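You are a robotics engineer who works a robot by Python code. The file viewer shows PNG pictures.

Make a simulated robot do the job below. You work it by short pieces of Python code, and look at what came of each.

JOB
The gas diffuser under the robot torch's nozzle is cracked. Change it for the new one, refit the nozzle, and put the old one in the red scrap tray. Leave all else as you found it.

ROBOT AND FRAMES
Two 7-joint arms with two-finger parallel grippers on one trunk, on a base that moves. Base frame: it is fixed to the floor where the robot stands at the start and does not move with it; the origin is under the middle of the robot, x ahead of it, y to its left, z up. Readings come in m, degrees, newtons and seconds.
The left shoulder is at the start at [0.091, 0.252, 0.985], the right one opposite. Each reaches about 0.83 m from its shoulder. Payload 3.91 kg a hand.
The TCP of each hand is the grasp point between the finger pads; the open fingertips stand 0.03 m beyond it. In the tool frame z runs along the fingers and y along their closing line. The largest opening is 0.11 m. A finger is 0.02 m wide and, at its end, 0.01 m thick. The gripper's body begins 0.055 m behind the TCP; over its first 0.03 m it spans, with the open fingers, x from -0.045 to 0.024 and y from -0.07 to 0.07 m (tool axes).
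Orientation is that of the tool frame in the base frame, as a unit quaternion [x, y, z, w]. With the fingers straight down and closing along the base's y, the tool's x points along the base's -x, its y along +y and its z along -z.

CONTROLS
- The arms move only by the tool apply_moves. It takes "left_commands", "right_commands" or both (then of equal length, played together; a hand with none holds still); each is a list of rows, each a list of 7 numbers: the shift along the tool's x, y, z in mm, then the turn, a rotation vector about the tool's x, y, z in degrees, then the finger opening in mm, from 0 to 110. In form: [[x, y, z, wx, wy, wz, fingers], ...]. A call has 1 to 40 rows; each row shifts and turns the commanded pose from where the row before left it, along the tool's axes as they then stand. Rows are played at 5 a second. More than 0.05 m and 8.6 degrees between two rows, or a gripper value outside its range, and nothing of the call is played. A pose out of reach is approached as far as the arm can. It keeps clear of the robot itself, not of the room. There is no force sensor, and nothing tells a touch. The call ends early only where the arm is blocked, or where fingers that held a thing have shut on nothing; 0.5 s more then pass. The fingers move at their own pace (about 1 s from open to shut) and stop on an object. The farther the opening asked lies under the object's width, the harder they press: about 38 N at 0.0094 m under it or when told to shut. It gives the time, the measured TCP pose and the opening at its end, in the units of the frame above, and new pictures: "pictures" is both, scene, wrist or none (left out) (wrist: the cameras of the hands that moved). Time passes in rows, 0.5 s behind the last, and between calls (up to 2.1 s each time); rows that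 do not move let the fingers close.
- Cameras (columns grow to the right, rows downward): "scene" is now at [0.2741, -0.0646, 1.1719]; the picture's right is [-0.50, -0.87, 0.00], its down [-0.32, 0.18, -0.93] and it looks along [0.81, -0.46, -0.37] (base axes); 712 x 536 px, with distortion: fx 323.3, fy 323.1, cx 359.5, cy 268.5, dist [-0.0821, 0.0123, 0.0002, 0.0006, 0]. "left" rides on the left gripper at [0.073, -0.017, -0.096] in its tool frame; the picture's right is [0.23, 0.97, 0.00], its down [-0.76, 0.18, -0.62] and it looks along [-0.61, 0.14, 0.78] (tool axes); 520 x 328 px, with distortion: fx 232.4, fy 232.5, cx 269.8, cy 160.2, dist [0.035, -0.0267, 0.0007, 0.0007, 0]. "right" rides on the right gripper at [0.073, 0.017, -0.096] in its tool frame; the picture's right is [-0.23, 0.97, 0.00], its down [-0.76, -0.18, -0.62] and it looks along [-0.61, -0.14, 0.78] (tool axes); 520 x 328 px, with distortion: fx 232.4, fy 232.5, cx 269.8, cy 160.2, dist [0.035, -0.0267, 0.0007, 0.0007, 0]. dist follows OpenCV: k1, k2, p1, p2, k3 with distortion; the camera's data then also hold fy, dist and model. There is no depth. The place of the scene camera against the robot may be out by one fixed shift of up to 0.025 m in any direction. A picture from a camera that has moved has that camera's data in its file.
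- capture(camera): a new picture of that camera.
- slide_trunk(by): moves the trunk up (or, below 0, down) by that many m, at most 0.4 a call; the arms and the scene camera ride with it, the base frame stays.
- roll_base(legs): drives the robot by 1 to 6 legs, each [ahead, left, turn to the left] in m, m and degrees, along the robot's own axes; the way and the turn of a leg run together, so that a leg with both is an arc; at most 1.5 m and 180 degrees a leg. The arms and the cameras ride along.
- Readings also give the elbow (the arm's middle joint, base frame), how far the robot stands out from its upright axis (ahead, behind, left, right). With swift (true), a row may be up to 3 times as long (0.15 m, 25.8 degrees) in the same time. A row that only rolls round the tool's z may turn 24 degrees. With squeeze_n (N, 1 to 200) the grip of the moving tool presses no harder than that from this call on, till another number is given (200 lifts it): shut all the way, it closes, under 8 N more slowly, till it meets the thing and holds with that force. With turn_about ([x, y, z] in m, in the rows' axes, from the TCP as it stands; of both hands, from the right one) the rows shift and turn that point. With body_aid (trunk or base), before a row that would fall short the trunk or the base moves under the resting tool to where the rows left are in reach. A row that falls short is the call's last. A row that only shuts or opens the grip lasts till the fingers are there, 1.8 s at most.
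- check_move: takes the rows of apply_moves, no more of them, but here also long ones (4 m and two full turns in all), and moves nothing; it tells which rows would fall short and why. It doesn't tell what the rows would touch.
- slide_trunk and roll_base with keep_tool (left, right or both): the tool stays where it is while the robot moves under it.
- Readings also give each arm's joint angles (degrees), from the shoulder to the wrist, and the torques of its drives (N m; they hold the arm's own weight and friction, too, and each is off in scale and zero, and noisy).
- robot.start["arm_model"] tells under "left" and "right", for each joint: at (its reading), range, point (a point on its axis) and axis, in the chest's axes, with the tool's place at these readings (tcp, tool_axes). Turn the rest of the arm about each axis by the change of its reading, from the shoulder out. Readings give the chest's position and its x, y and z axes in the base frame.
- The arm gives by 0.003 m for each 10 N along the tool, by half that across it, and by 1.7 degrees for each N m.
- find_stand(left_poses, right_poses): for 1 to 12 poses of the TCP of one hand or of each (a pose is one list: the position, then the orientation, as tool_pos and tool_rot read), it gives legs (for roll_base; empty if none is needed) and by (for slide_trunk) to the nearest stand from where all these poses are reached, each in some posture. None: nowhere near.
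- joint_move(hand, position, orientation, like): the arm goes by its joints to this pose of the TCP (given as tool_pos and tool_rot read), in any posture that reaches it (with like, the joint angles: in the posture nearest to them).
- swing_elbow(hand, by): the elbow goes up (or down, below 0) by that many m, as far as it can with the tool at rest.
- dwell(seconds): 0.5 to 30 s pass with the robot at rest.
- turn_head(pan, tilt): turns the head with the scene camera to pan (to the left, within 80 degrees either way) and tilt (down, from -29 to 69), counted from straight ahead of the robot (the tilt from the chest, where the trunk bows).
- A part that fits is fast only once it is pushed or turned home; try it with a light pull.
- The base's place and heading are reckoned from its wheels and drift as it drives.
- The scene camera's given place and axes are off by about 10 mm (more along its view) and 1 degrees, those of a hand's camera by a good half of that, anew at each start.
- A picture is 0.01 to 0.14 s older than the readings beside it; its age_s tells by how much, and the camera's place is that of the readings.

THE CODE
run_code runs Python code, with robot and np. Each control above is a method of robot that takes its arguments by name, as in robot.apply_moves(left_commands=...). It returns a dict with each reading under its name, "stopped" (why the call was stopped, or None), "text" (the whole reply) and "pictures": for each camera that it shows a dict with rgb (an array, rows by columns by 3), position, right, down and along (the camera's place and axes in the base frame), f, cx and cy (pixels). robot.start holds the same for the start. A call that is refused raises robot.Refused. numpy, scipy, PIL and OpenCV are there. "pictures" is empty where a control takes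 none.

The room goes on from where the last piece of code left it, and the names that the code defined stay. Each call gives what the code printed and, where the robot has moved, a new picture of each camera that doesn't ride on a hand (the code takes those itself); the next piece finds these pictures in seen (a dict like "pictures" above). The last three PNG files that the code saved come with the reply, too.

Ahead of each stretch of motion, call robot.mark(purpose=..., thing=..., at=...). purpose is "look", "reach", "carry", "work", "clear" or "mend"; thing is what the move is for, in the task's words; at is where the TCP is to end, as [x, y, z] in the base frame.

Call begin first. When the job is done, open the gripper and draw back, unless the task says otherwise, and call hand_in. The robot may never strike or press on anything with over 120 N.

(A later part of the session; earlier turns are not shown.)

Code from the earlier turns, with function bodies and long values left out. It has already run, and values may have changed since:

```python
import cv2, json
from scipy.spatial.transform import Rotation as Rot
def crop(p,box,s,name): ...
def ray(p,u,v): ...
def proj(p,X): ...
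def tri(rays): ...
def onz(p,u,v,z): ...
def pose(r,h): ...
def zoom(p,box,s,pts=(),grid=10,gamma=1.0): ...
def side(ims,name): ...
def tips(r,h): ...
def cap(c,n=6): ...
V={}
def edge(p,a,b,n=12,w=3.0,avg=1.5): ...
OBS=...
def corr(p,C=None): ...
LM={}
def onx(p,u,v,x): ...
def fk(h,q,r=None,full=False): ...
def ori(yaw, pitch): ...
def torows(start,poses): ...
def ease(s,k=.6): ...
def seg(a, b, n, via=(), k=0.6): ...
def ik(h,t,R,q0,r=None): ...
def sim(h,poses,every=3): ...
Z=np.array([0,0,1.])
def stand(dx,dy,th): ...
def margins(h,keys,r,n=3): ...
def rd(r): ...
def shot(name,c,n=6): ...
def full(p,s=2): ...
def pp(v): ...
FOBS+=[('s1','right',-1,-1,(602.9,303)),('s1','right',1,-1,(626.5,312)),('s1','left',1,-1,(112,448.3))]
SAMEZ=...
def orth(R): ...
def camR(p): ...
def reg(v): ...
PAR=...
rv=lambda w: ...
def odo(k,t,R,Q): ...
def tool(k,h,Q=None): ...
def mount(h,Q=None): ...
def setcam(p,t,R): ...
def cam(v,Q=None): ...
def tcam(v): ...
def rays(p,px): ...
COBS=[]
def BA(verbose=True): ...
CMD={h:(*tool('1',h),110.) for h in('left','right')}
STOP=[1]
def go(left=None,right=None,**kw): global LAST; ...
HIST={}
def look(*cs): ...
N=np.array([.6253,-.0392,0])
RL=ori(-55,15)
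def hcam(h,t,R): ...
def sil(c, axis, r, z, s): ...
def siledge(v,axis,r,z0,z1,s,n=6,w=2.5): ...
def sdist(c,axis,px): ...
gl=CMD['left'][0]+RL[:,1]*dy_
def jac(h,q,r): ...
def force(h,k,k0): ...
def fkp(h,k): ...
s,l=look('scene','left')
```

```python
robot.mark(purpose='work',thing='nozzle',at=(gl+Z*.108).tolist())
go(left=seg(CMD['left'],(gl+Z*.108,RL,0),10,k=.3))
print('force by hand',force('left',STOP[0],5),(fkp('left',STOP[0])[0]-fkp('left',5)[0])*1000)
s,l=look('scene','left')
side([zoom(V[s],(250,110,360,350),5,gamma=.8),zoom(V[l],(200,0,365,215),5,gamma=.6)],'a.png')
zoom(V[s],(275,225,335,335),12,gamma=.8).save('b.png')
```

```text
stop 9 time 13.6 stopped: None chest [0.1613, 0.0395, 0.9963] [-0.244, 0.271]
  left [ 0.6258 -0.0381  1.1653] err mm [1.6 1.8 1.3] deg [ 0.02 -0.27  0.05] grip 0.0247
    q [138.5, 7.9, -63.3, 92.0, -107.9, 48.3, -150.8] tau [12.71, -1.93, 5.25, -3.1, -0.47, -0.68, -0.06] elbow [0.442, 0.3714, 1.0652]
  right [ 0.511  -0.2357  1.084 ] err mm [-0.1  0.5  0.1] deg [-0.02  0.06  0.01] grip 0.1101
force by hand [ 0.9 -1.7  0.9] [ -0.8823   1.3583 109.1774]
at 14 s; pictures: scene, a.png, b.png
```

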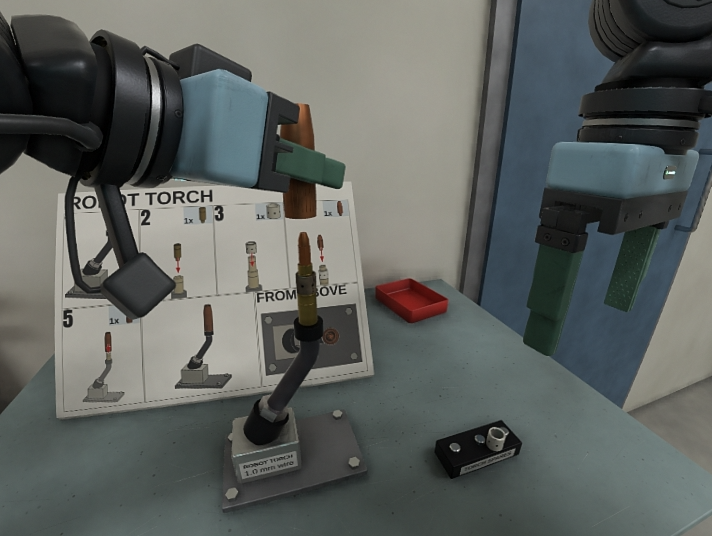

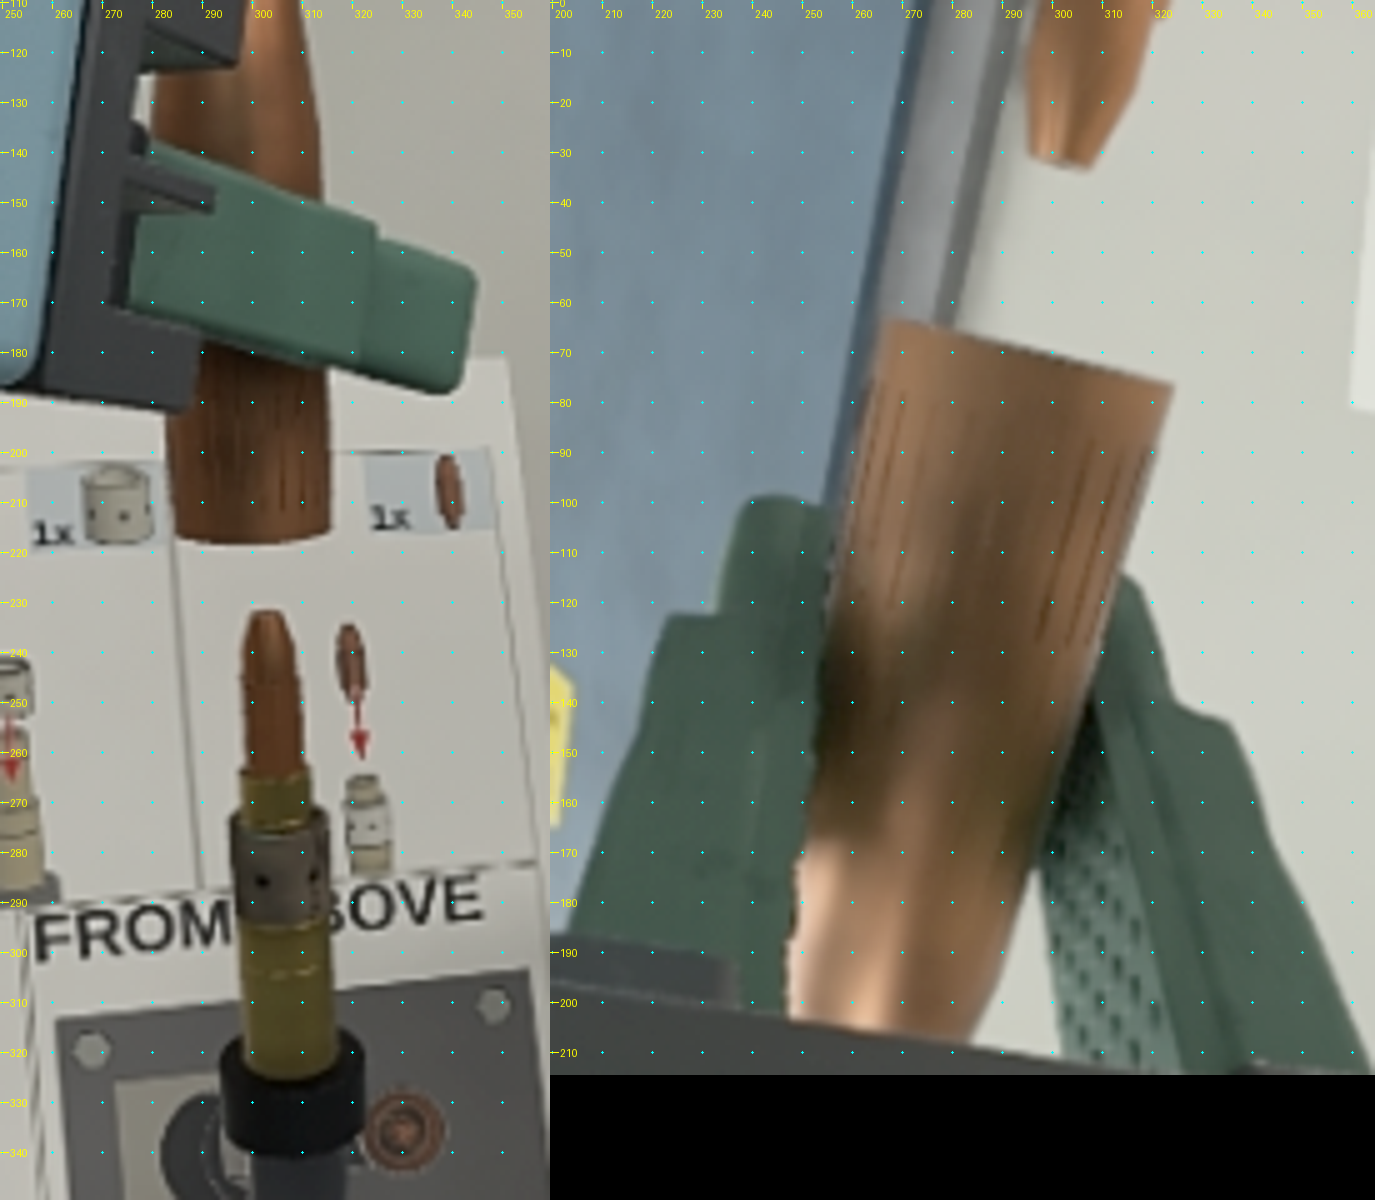

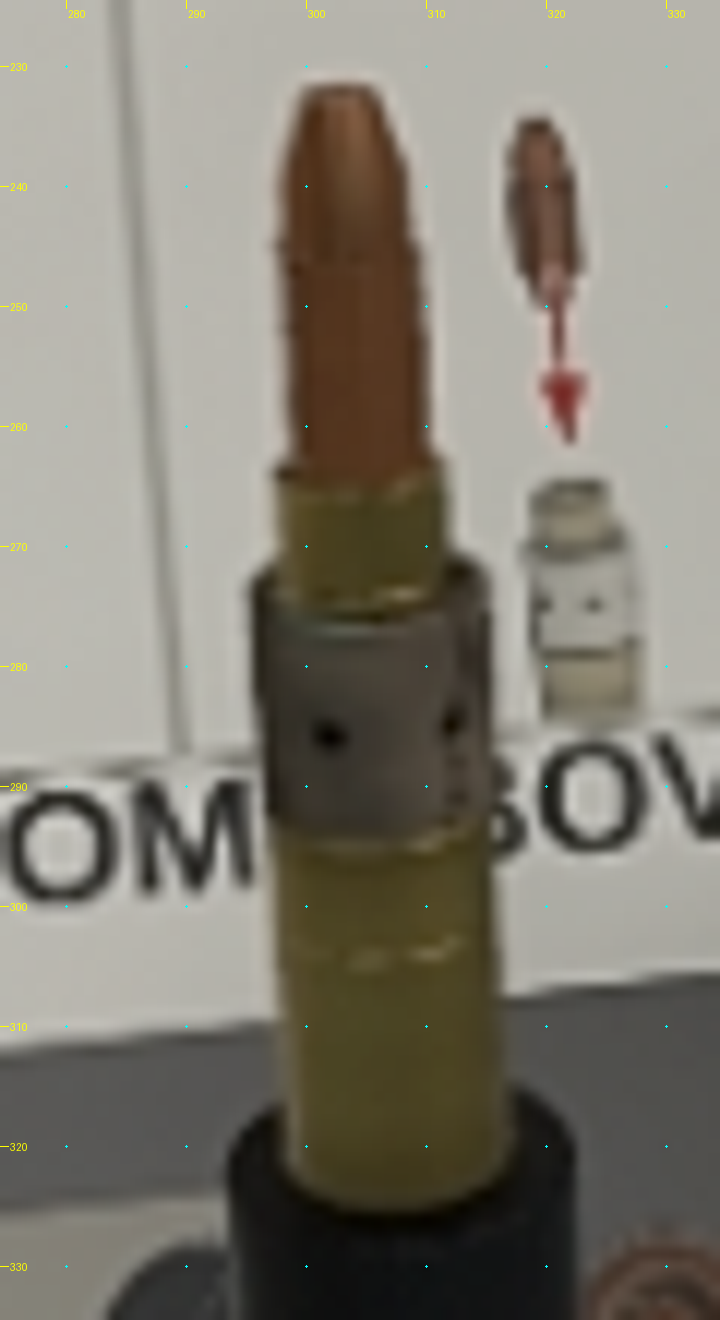

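```python
def zon(c,u,v,axis,back=0):
    o,d=ray(c,u,v);s=((np.array(axis[:2])-o[:2])@d[:2]/np.linalg.norm(d[:2])-back)/np.linalg.norm(d[:2]);return o+s*d
def imshift(a,b,box):
    g=lambda p:cv2.cvtColor(p['rgb'],cv2.COLOR_RGB2GRAY).astype(np.float32)
    A=g(V[a])[box[1]:box[3],box[0]:box[2]];W=np.array([[1,0,box[0]],[0,1,box[1]]],np.float32)
    cc,W=cv2.findTransformECC(A,g(V[b]),W,cv2.MOTION_TRANSLATION,(3,100,1e-6),None,3);return W[:,2]-box[:2],round(cc,3)
print(imshift('s1','s9',(220,400,530,520)),imshift('s2','s9',(220,400,530,520)))
c=cam('s9')
for n,u,v,b in[('tip',302.7,231.6,0),('holder top',304.5,265.3,.006),('diff top',305.4,277.2,.0083),('diff bot',306,294.3,.0083),('ring top',307.5,325.3,.008),('nozzle bot',300,218.6,.0124)]:print(n,zon(c,u,v+.5,N,b))
RR=ori(60,50);CORN=np.array([.0097,0,.0297])
gr=N+Z*1.0625-RR@CORN
park=gl+[-.015,.135,.09]
pL=seg(CMD['left'],(park,RL,0),9,via=[CMD['left'][0]+[-.01,.07,.004]])
pR=seg(CMD['right'],(gr,RR,42),17,via=[gr-.1*np.array([.5,.866,0])+Z*.015],k=.8);rr=seg(CMD['right'],(gr,RR,42),11,k=.4)
pR=[(p[0],)+rr[min(i,10)][1:] for i,p in enumerate(pR)]
for t,R,g in pR:
    pts=np.array([t+R@[x,s*g/2000,z] for x in(-.01,.01) for s in(-1,1) for z in np.linspace(-.05,.03,9)])
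    print(round((np.linalg.norm((pts-N)[:,:2],axis=1).min()-.0085)*1000),end=' ')
print(np.linalg.norm(np.array(torows(CMD['right'],pR))[:,3:6],axis=1).max())
print(robot.check_move(right_commands=torows(CMD['right'],pR+[(gr+Z*.065,RR,0)]),left_commands=torows(CMD['left'],pL+[pL[-1]]*9))['text'])
```

```text
(array([0.5595, 0.0655]), 0.992) (array([0.0323, 0.0294]), 0.996)
tip [ 0.6252 -0.0398  1.1133]
holder top [ 0.6193 -0.0389  1.0859]
diff top [ 0.617  -0.0387  1.0761]
diff bot [ 0.617  -0.0384  1.0602]
ring top [ 0.6174 -0.0381  1.0292]
nozzle bot [ 0.6132 -0.0365  1.127 ]
171 165 157 147 135 121 106 90 74 57 42 29 18 13 13 13 13 6.790146528079615
every row is in reach
at 14 s; pictures: scene
```

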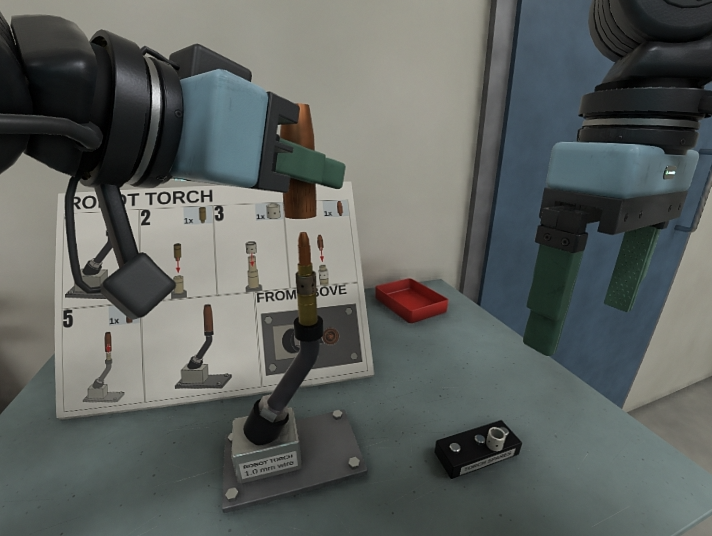

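```python
HD=np.array([.5,np.sqrt(.75),0])
gr=N+Z*1.064-RR@CORN
g0=gr-HD*.018
pR=seg(CMD['right'],(g0,RR,42),16,via=[gr-.1*HD+Z*.012],k=.8);rr=seg(CMD['right'],(g0,RR,42),12,k=.4)
pR=[(p[0],)+rr[min(i,11)][1:] for i,p in enumerate(pR)]
robot.mark(purpose='reach',thing='old gas diffuser',at=gr.tolist())
go(left=pL,right=pR)
s,l,r=look('scene','left','right')
full(V[l],2.5).save('a.png');full(V[r],3).save('b.png')
print(imshift('s2',s,(60,180,250,400)))
```

```text
stop 10 time 17.2 stopped: None chest [0.16, 0.0394, 0.9958] [-0.244, 0.271]
  left [0.6106 0.0963 1.1447] err mm [ 1.4  1.2 -1.3] deg [ 0.14 -0.24  0.08] grip 0.0247
    q [131.6, 28.6, -58.2, 105.9, -96.4, 48.9, -160.9] tau [12.19, -2.6, 5.51, -3.38, -0.27, -0.76, -0.16] elbow [0.3954, 0.4827, 1.0306]
  right [ 0.6099 -0.0655  1.0918] err mm [-0.6 -0.6 -1.2] deg [ 0.07  0.24 -0.18] grip 0.0423
    q [13.1, 129.2, 52.8, 110.8, 131.7, -55.7, -0.1] tau [11.51, 6.42, 6.32, -4.55, -0.12, 0.95, 0.09] elbow [0.3758, -0.4221, 1.1886]
(array([ 96.8281, 115.0977]), 0.125)
at 17 s; pictures: scene, a.png, b.png
```

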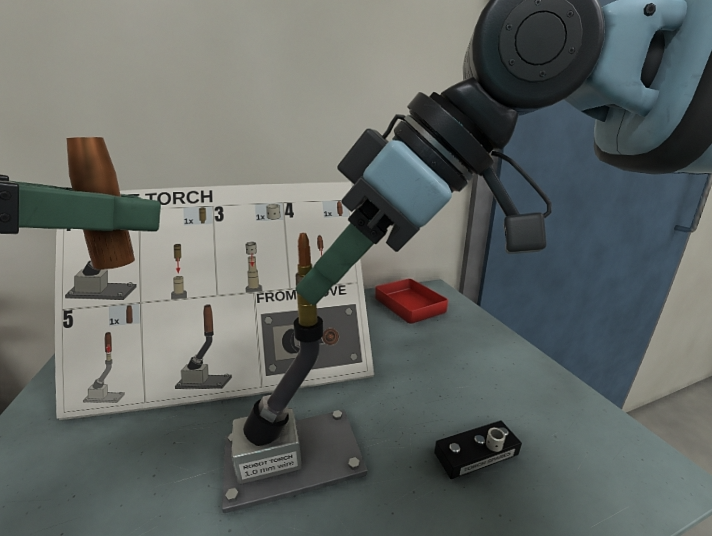

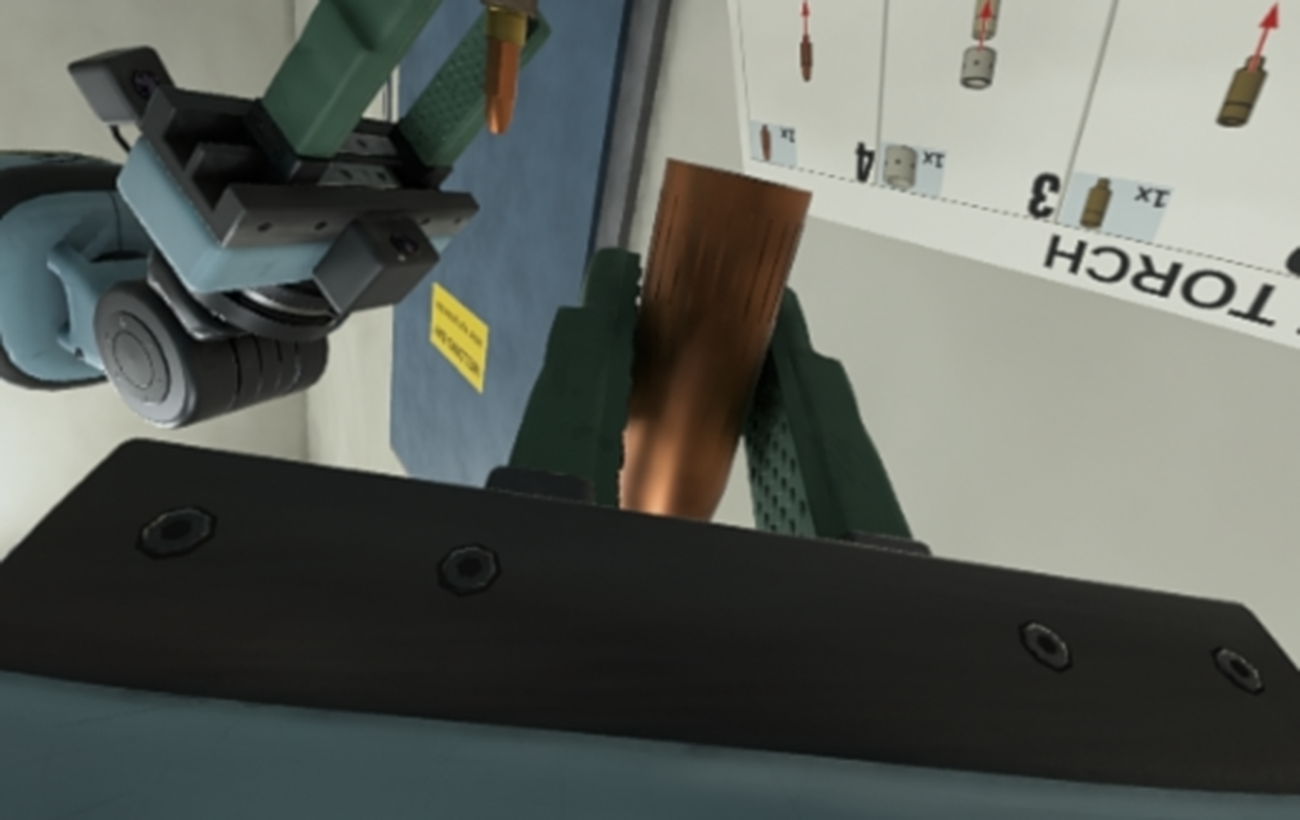

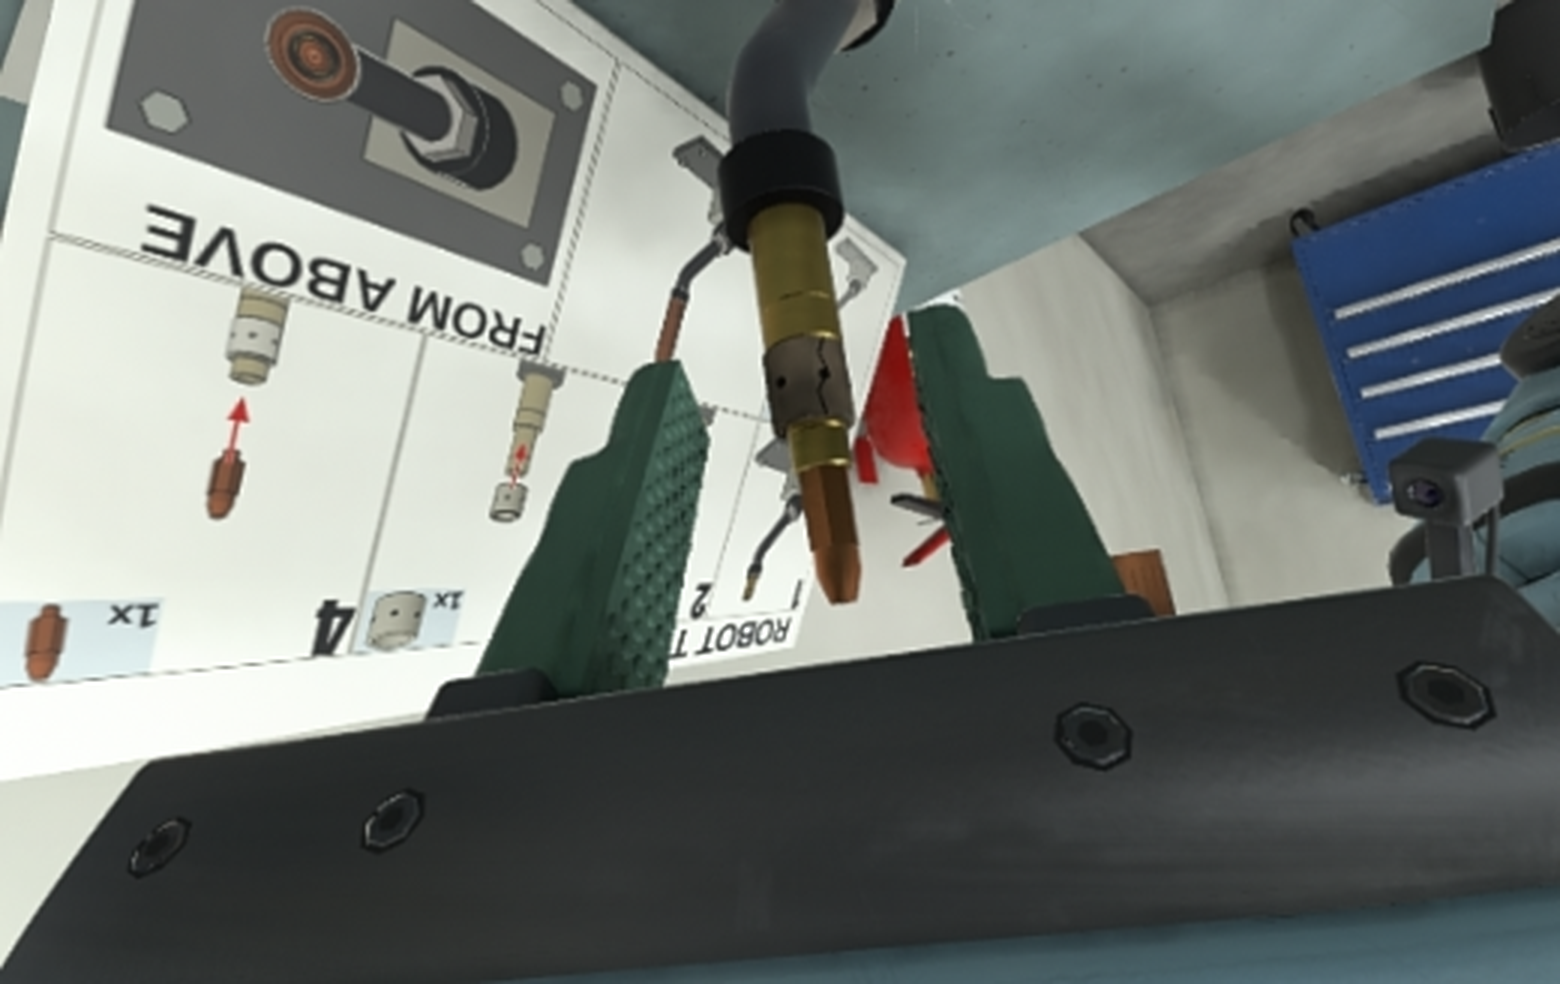

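```python
print(imshift('s2','s10',(220,400,530,520)),imshift('s2','s10',(370,270,450,330)),imshift('s9','s10',(165,200,290,400)),V['s10']['position'],V['s9']['position'])
def fcorn(k,h):
    hw,dy,zt=PAR['fing'];t,R=tool(str(k),h);w=HIST[k][0][h+'_grip_width']/2
    return [t+R@[sx*hw,sy*(w+dy),zt] for sy in(-1,1) for sx in(1,-1)]
TIP=N+Z*1.1133
side([zoom(V['s10'],(260,220,370,375),7,proj(cam('s10'),fcorn(10,'right')+[TIP]),gamma=.7),zoom(V['r10'],(205,60,325,210),7,proj(cam('r10'),fcorn(10,'right')+[TIP]),gamma=.7)],'a.png')
side([zoom(V['r10'],(30,0,210,100),5),zoom(V['l10'],(170,0,230,65),9,proj(cam('l10'),fcorn(10,'right')+[TIP]))],'b.png')
side([zoom(V['l3'],(205,0,350,135),6),zoom(V['l2'],(180,0,300,160),5)],'c.png')
```

```text
(array([-0.0742,  0.3603]), 0.943) (array([0.07 , 0.418]), 0.996) (array([0.0696, 0.424 ]), 0.941) [0.3682 0.0149 1.1723] [0.3684 0.015  1.1715]
at 17 s; pictures: a.png, b.png, c.png
```

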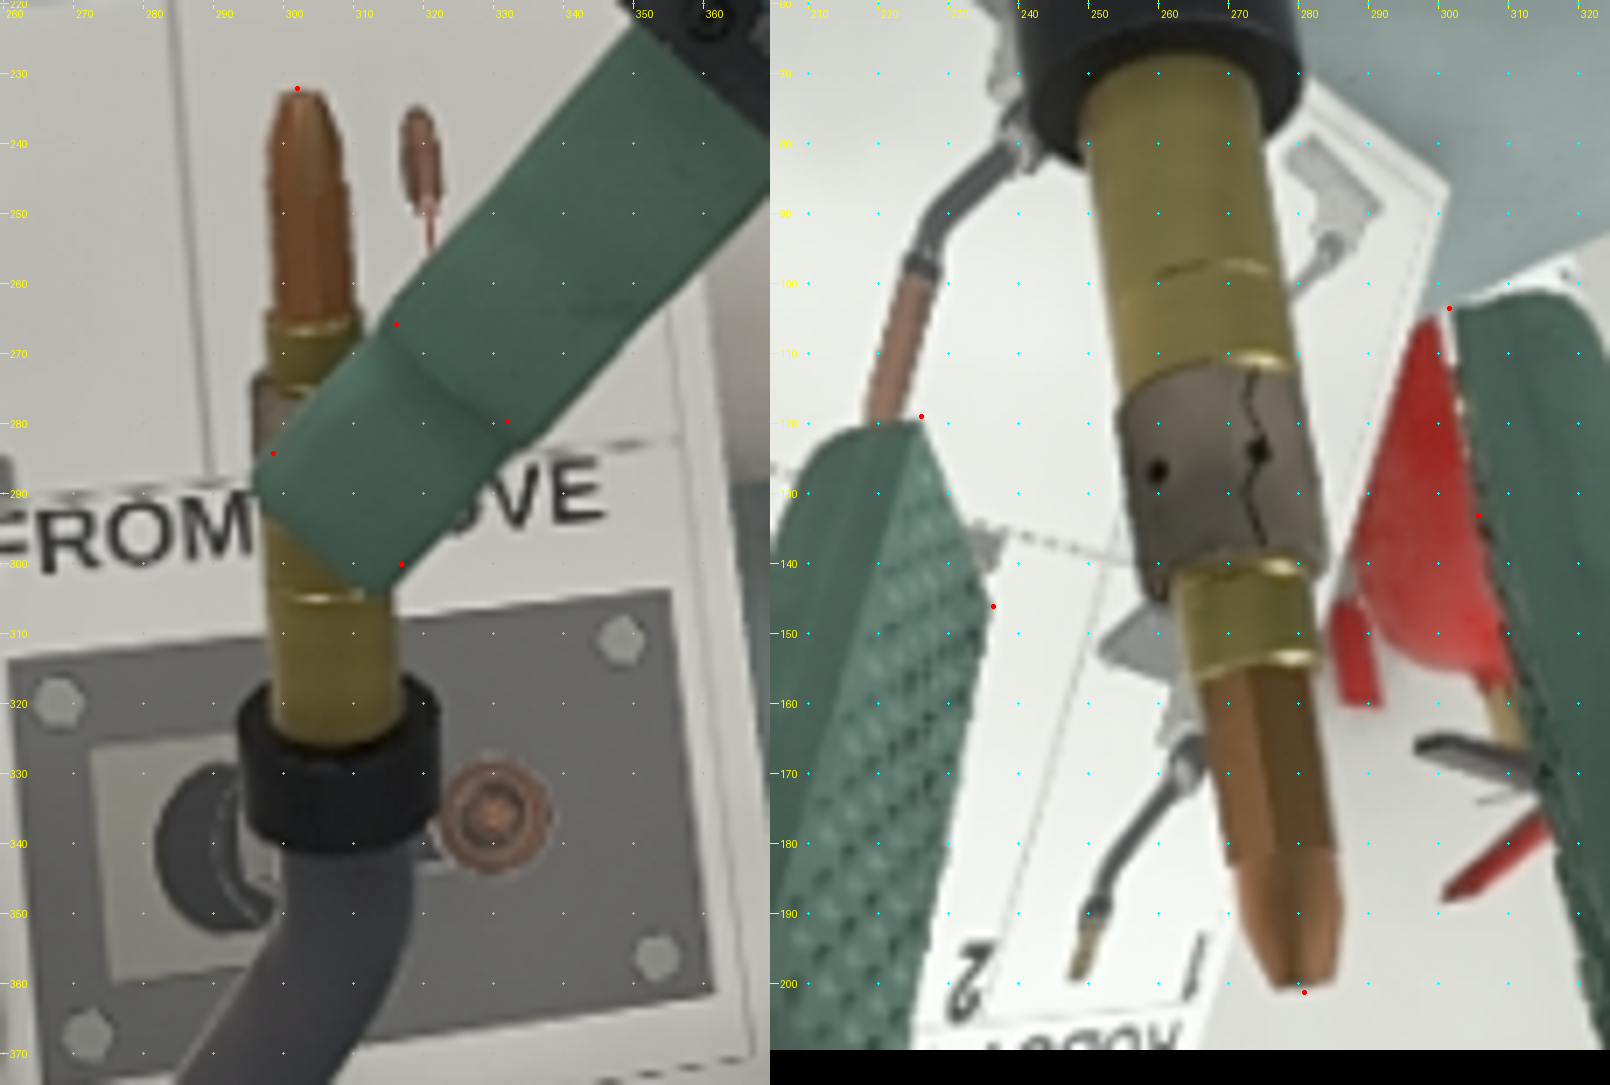

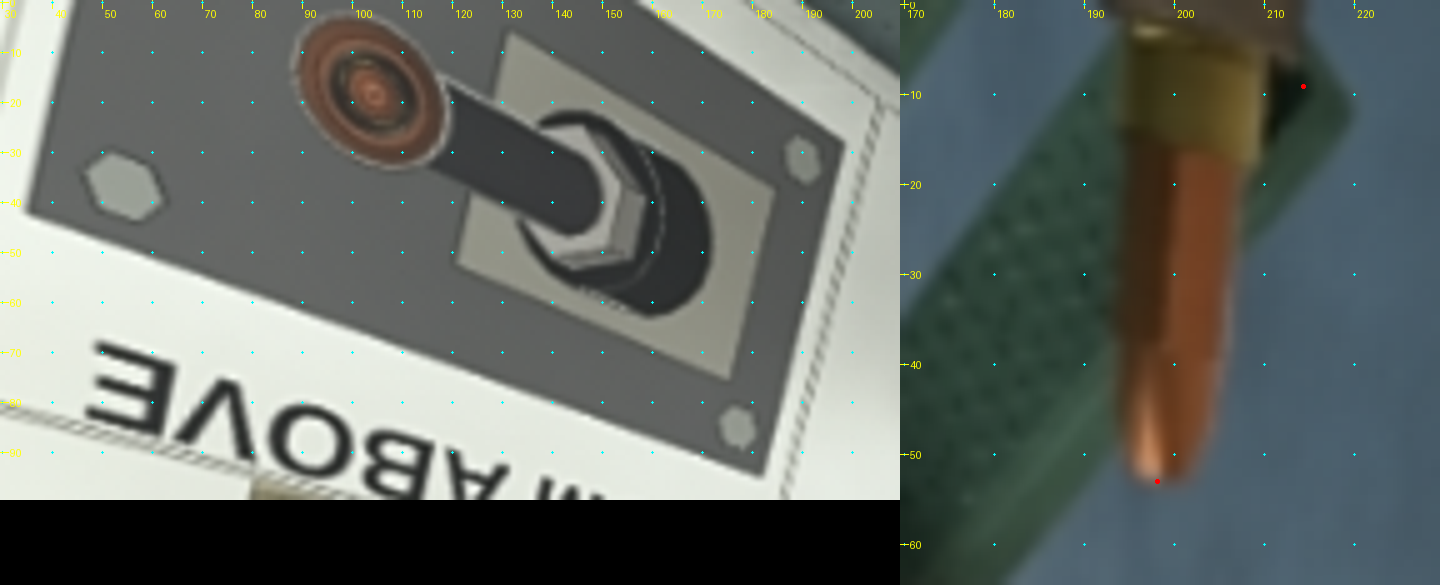

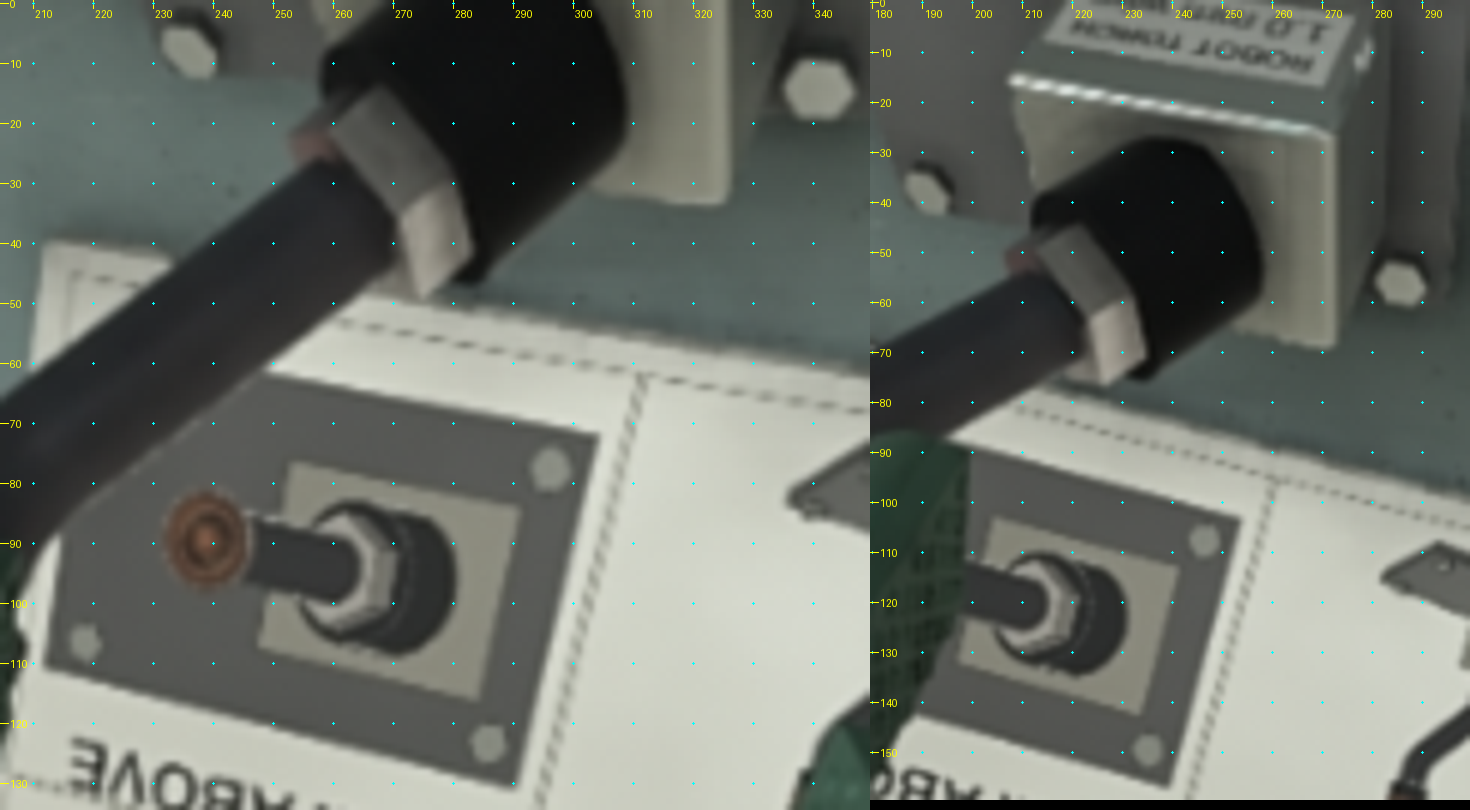

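```python
def fixscene(v,box=(370,270,450,330)):
    sh,cc=imshift('s1',v,box);V[v]['cx']=359.5+sh[0];V[v]['cy']=268.5+sh[1];return sh,cc
print(fixscene('s9'),fixscene('s10'))
OBS['s10']=dict(hTL=(267.9,319.8),hTR=(348.3,311),hBR=(353.4,356.3),hBL=(272,367.5),hC=(330.1,336.3),tip=(302.7,232.9),pTR=(355.3,303.7),pTL=(260.5,313.8))
OBS['r10']=dict(hTL=(177.2,85),hTR=(54.3,36.8),hBL=(190.2,31.5),hC=(104,18.2),tip=(280.9,200.3),pTR=(34.5,42),pTL=(182.2,95))
OBS['l10']=dict(tip=(198.5,52.7))
OBS['l9']=dict(tip=(301.6,32.0))
OBS['l3']=dict(hTL=(285.9,123.3),hTR=(218.6,106.5),hBL=(296.2,77.7),hC=(238.9,89.5),pTR=(211.5,110.7),pTL=(291,131.2),boltBR=(236,7.8),boltBL=(341,14.3))
OBS['l2']=dict(hTL=(235.2,149.5),hBL=(246.5,107.7),pTL=(239.7,157.5),boltBR=(191,38),boltBL=(285.6,56.2),lblTR=(214,7.3),lblTL=(270.5,17),blkTR=(208.5,15.5),blkTL=(271,26))
OBS['l0']['boltBL']=(243.2,183.8);SAMEZ[0].append('boltBL')
FOBS+=[('r10','right',1,-1,(226,119.4)),('r10','right',-1,-1,(236.2,146)),('r10','right',1,1,(302,103.8)),('l4','left',1,-1,(233.8,96.7)),('l4','left',1,1,(321.8,115.4)),('l4','left',-1,1,(311,142)),('l4','right',1,-1,(10.6,46.3))]
PAR['A','torch']=N[:2].copy();PAR['R','seat']=np.array([.008]);PAR['R','ring']=np.array([.013]);PAR['R','diff']=np.array([.0083])
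for v,rn,r_,z0,z1,ss in[('r10','seat',.008,1.036,1.058,(1,-1)),('r10','diff',.0083,1.063,1.073,(1,-1)),('s9','seat',.008,1.04,1.056,(1,-1)),('l8','seat',.008,1.035,1.044,(1,-1)),('l7','ring',.013,1.018,1.027,(1,-1))]:
    for s_ in ss:
        e=siledge(v,N,r_,z0,z1,s_,5,2.5 if v[0]!='l' else 5);print(v,rn,s_,(sdist(cam(v),N,e)*1000).round(2));COBS.append((v,'torch',rn,e))
BA(False);print(LM['tip'],LM['newtop'],LM['sBFL'],LM['pin2'])
```

```text
(array([ 0.4304, -0.0686]), 0.997) (array([0.4238, 0.2632]), 0.997)
r10 seat 1 [8.52 8.39 8.39 8.45 8.44]
r10 seat -1 [8.26 8.33 8.39 8.39 8.38]
r10 diff 1 [8.36 8.43 8.49 8.43 8.42]
r10 diff -1 [9.06 9.18 9.18 9.12 9.05]
s9 seat 1 [6.93 8.09 8.08 7.82 9.22]
s9 seat -1 [8.45 8.72 8.54 8.45 8.26]
l8 seat 1 [7.13 7.12 7.11 7.14 7.14]
l8 seat -1 [9.44 9.37 9.46 9.39 9.24]
l7 ring 1 [12.35 12.31 12.3  12.29 12.33]
l7 ring -1 [13.85 13.78 13.75 13.79 13.8 ]
cost 69.67271608781729 588
mleft [-0.003   0.0038  0.0073  0.0021 -0.0008  0.0043] +- [0.0003 0.0004 0.0004 0.0019 0.0018 0.001 ]
mright [ 0.0007  0.0004  0.0077  0.0006  0.0085 -0.0081] +- [0.0003 0.0004 0.0004 0.0017 0.0018 0.001 ]
fing [0.0097 0.0007 0.0294] +- [0.0001 0.0001 0.0005]
odo [-0.0012 -0.0004  0.0041] +- [0.0006 0.0011 0.0015]
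scene [ 0.0017 -0.0027 -0.0002  0.0062  0.0012 -0.0092] +- [0.0043 0.0061 0.0055 0.0019 0.0015 0.0014]
shift [-0.0016 -0.015   0.0076] +- [0.0049 0.0045 0.0066]
('T', '0', 'left') [-0.0002  0.0003 -0.0001 -0.0001  0.0006  0.0006] +- [0.0004 0.0005 0.0004 0.001  0.0011 0.0011]
('T', '1', 'left') [ 0.0001 -0.0002 -0.0004  0.0003 -0.0005 -0.0003] +- [0.0004 0.0003 0.0004 0.0011 0.0012 0.0011]
('T', '0', 'right') [ 0.0001 -0.0003  0.0004 -0.0002  0.0005  0.    ] +- [0.0004 0.0005 0.0004 0.001  0.0011 0.001 ]
('T', '1', 'right') [-0.0002 -0.0001 -0.      0.     -0.0004  0.0001] +- [0.0004 0.0004 0.0003 0.0011 0.001  0.001 ]
('S', 's0') [ 0.0001 -0.0001  0.0001 -0.     -0.0003 -0.0001] +- [0.0006 0.0007 0.0005 0.0012 0.0013 0.0012]
('S', 's1') [-0.0001  0.     -0.0001  0.0001  0.0004 -0.    ] +- [0.0006 0.0007 0.0005 0.0012 0.0013 0.0012]
('A', 'torch') [ 0.6251 -0.0398] +- [0.0004 0.0003]
('R', 'seat') [0.0083] +- [0.0001]
('R', 'ring') [0.0132] +- [0.0001]
('R', 'diff') [0.0088] +- [0.0001]
('T', '10', 'left') [-0.0003 -0.0001  0.0001  0.0002 -0.0001 -0.    ] +- [0.0004 0.0005 0.0003 0.0012 0.0012 0.0012]
('T', '2', 'left') [-0.      0.     -0.0001 -0.0001  0.0004 -0.0001] +- [0.0004 0.0003 0.0004 0.0011 0.0011 0.0011]
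('T', '3', 'left') [ 0.0001 -0.      0.     -0.0002 -0.0002  0.0001] +- [0.0004 0.0004 0.0004 0.0011 0.0011 0.0011]
('T', '4', 'left') [-0.0002  0.     -0.      0.0002  0.      0.0001] +- [0.0004 0.0005 0.0004 0.0011 0.0012 0.0012]
('T', '7', 'left') [ 0.0001  0.0001  0.     -0.      0.      0.    ] +- [0.0004 0.0004 0.0005 0.0012 0.0012 0.0012]
('T', '8', 'left') [ 0.0003  0.0003  0.     -0.      0.      0.0001] +- [0.0004 0.0004 0.0005 0.0012 0.0012 0.0012]
('T', '9', 'left') [-0.0001 -0.0001 -0.      0.     -0.     -0.0001] +- [0.0004 0.0004 0.0004 0.0012 0.0012 0.0012]
('T', '10', 'right') [ 0.0001  0.0001  0.0001  0.0003 -0.0002 -0.0003] +- [0.0004 0.0004 0.0003 0.0011 0.0011 0.0011]
('T', '4', 'right') [ 0.0002 -0.      0.      0.     -0.     -0.    ] +- [0.0004 0.0005 0.0004 0.0012 0.0012 0.0012]
('r0', ('line', 'right', -1, 1), array([ 0.0428,  0.138 , -0.0215,  0.1385, -1.56  ,  0.274 ,  0.2561,
        0.4691]))
('s1', ('line', 'right', 1, 1), array([ 1.4228,  1.4033, -0.3375,  0.772 , -0.4429, -0.4835, -0.1897,
       -0.39  ]))
('s9', ('torch', 'seat'), array([-1.2186,  0.0381,  0.041 , -0.245 ,  1.3102]))
[ 0.625  -0.0395  1.1132] [ 0.555  -0.2226  0.8963] [ 0.5475 -0.1653  0.8601] [ 0.5643 -0.2099  0.8834]
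at 17 s; pictures: none, as the robot has not moved
```

```python
N=np.r_[PAR['A','torch'],0]
c=cam('r10')
for n,u,v,b in[('diff bot',266.8,111.8,.0087),('holder top',273.5,155,.006),('ring top',261.5,67.3,.0083)]:print(n,zon(c,u,v,N,b))
t,R=tool('10','right');errR=t+R@CORN-(CMD['right'][0]+RR@CORN);print('corner err',errR*1000)
gr=N+Z*1.064-RR@CORN-errR*.7
print(gr)
p=seg(CMD['right'],(gr,RR,26),3)
go(right=p+[(gr,RR,0)],squeeze_n=25)
s,l,r=look('scene','left','right')
side([zoom(V[s],(260,220,370,375),7,gamma=.7),zoom(V[r],(205,45,325,210),7,gamma=.7)],'a.png')
side([zoom(V['l10'],(200,40,365,215),4,gamma=.6),zoom(V[l],(200,40,365,215),4,gamma=.6)],'b.png')
```

```text
diff bot [ 0.6199 -0.0468  1.0605]
holder top [ 0.6214 -0.0446  1.0868]
ring top [ 0.6193 -0.0459  1.0303]
corner err [ 0.0812 -0.0454 -0.3842]
[ 0.6192 -0.0499  1.0933]
stop 11 time 18.9 stopped: None chest [0.16, 0.0396, 0.9958] [-0.244, 0.271]
  left [0.6107 0.0966 1.1447] err mm [ 1.5  1.5 -1.3] deg [ 0.04 -0.28  0.19] grip 0.0247
  right [ 0.6199 -0.0493  1.0917] err mm [ 0.7  0.6 -1.6] deg [ 0.2   0.15 -0.02] grip 0.0164
    q [11.1, 132.1, 53.5, 108.8, 132.1, -54.3, -0.1] tau [11.61, 6.06, 6.39, -5.09, -0.08, 0.89, 0.1] elbow [0.387, -0.4065, 1.1949]
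at 19 s; pictures: scene, a.png, b.png
```

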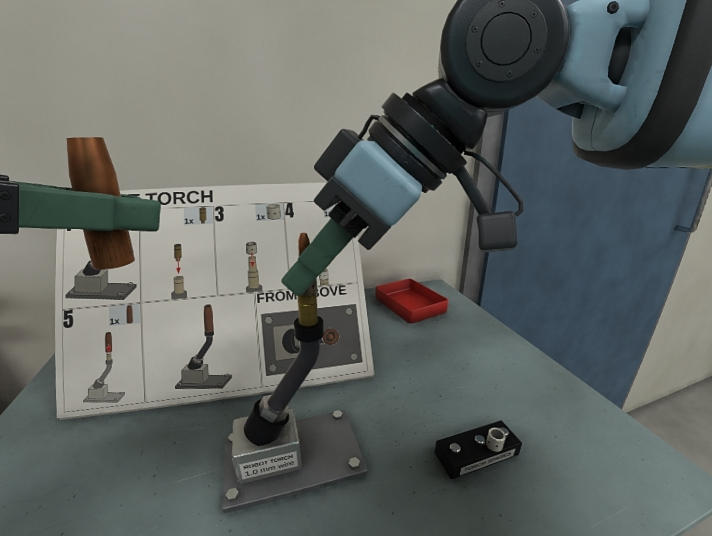

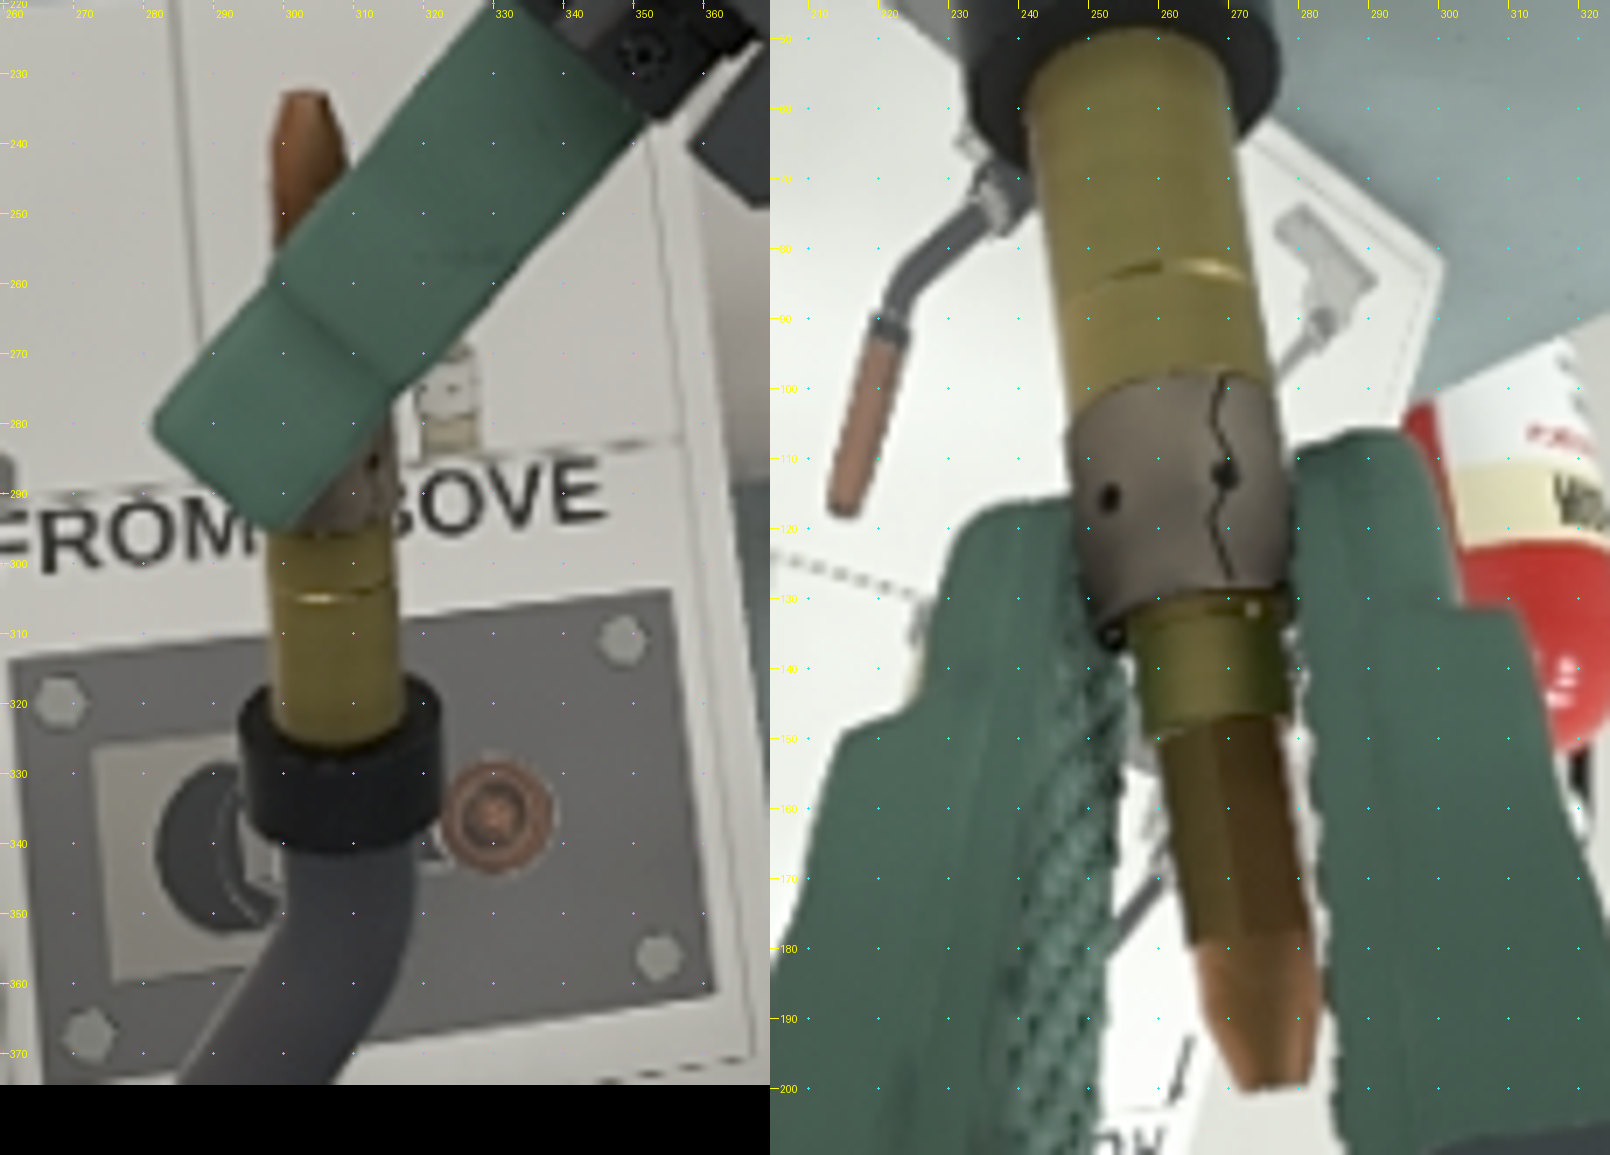

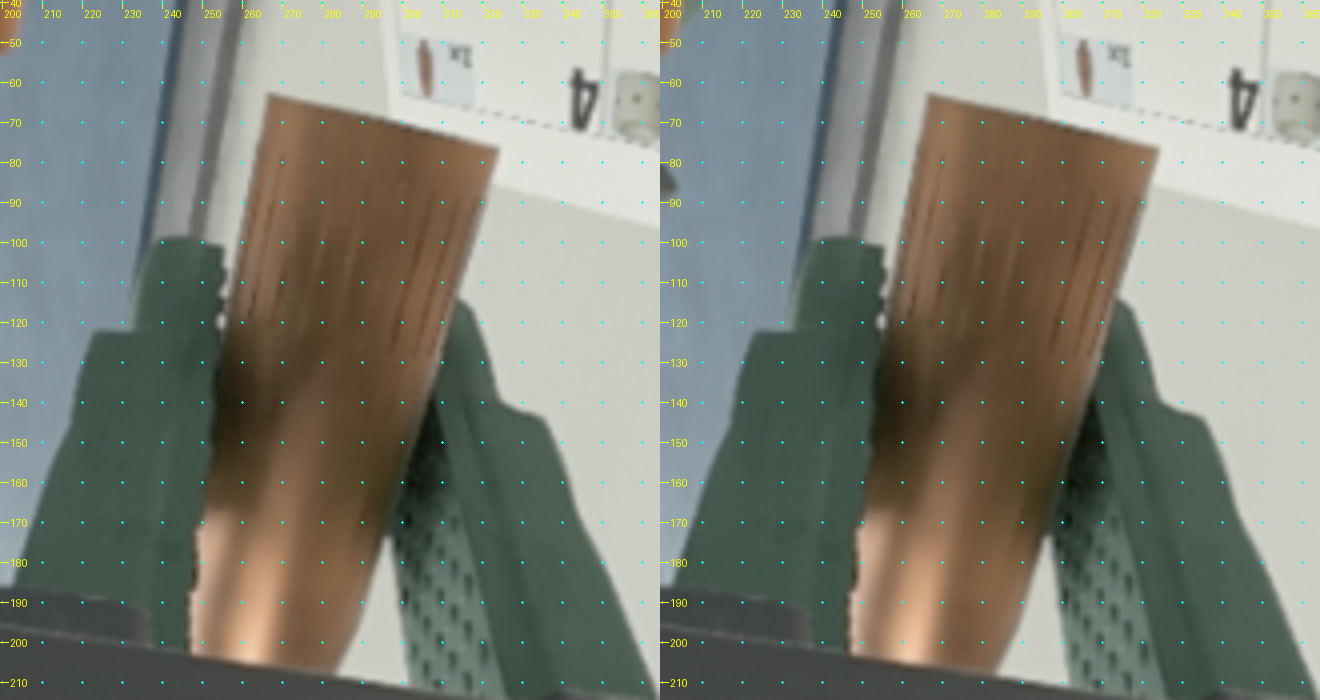

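```python
robot.mark(purpose='work',thing='old gas diffuser',at=(gr+Z*.062).tolist())
go(right=seg(CMD['right'],(gr+Z*.010,RR,0),4,k=0))
print('force by hand',force('right',STOP[0],11),(fkp('right',STOP[0])[0]-fkp('right',11)[0])*1000)
s,r=look('scene','right')
side([zoom(V[s],(260,220,370,375),7,gamma=.7),zoom(V[r],(205,45,325,210),7,gamma=.7)],'a.png')
```

```text
stop 12 time 20.0 stopped: None chest [0.1599, 0.0394, 0.9958] [-0.244, 0.271]
  left [0.6111 0.0966 1.1452] err mm [ 1.9  1.5 -0.8] deg [ 0.06 -0.19  0.02] grip 0.0247
  right [ 0.62   -0.0482  1.102 ] err mm [ 0.8  1.7 -1.3] deg [ 0.03  0.09 -0.23] grip 0.0164
    q [11.4, 132.6, 54.2, 107.4, 133.0, -55.6, -0.5] tau [12.6, 6.11, 6.34, -4.9, -0.09, 0.89, 0.06] elbow [0.3858, -0.4042, 1.1974]
force by hand [-0.8 -0.7  1. ] [-0.026   0.2432  9.8315]
at 20 s; pictures: scene, a.png
```

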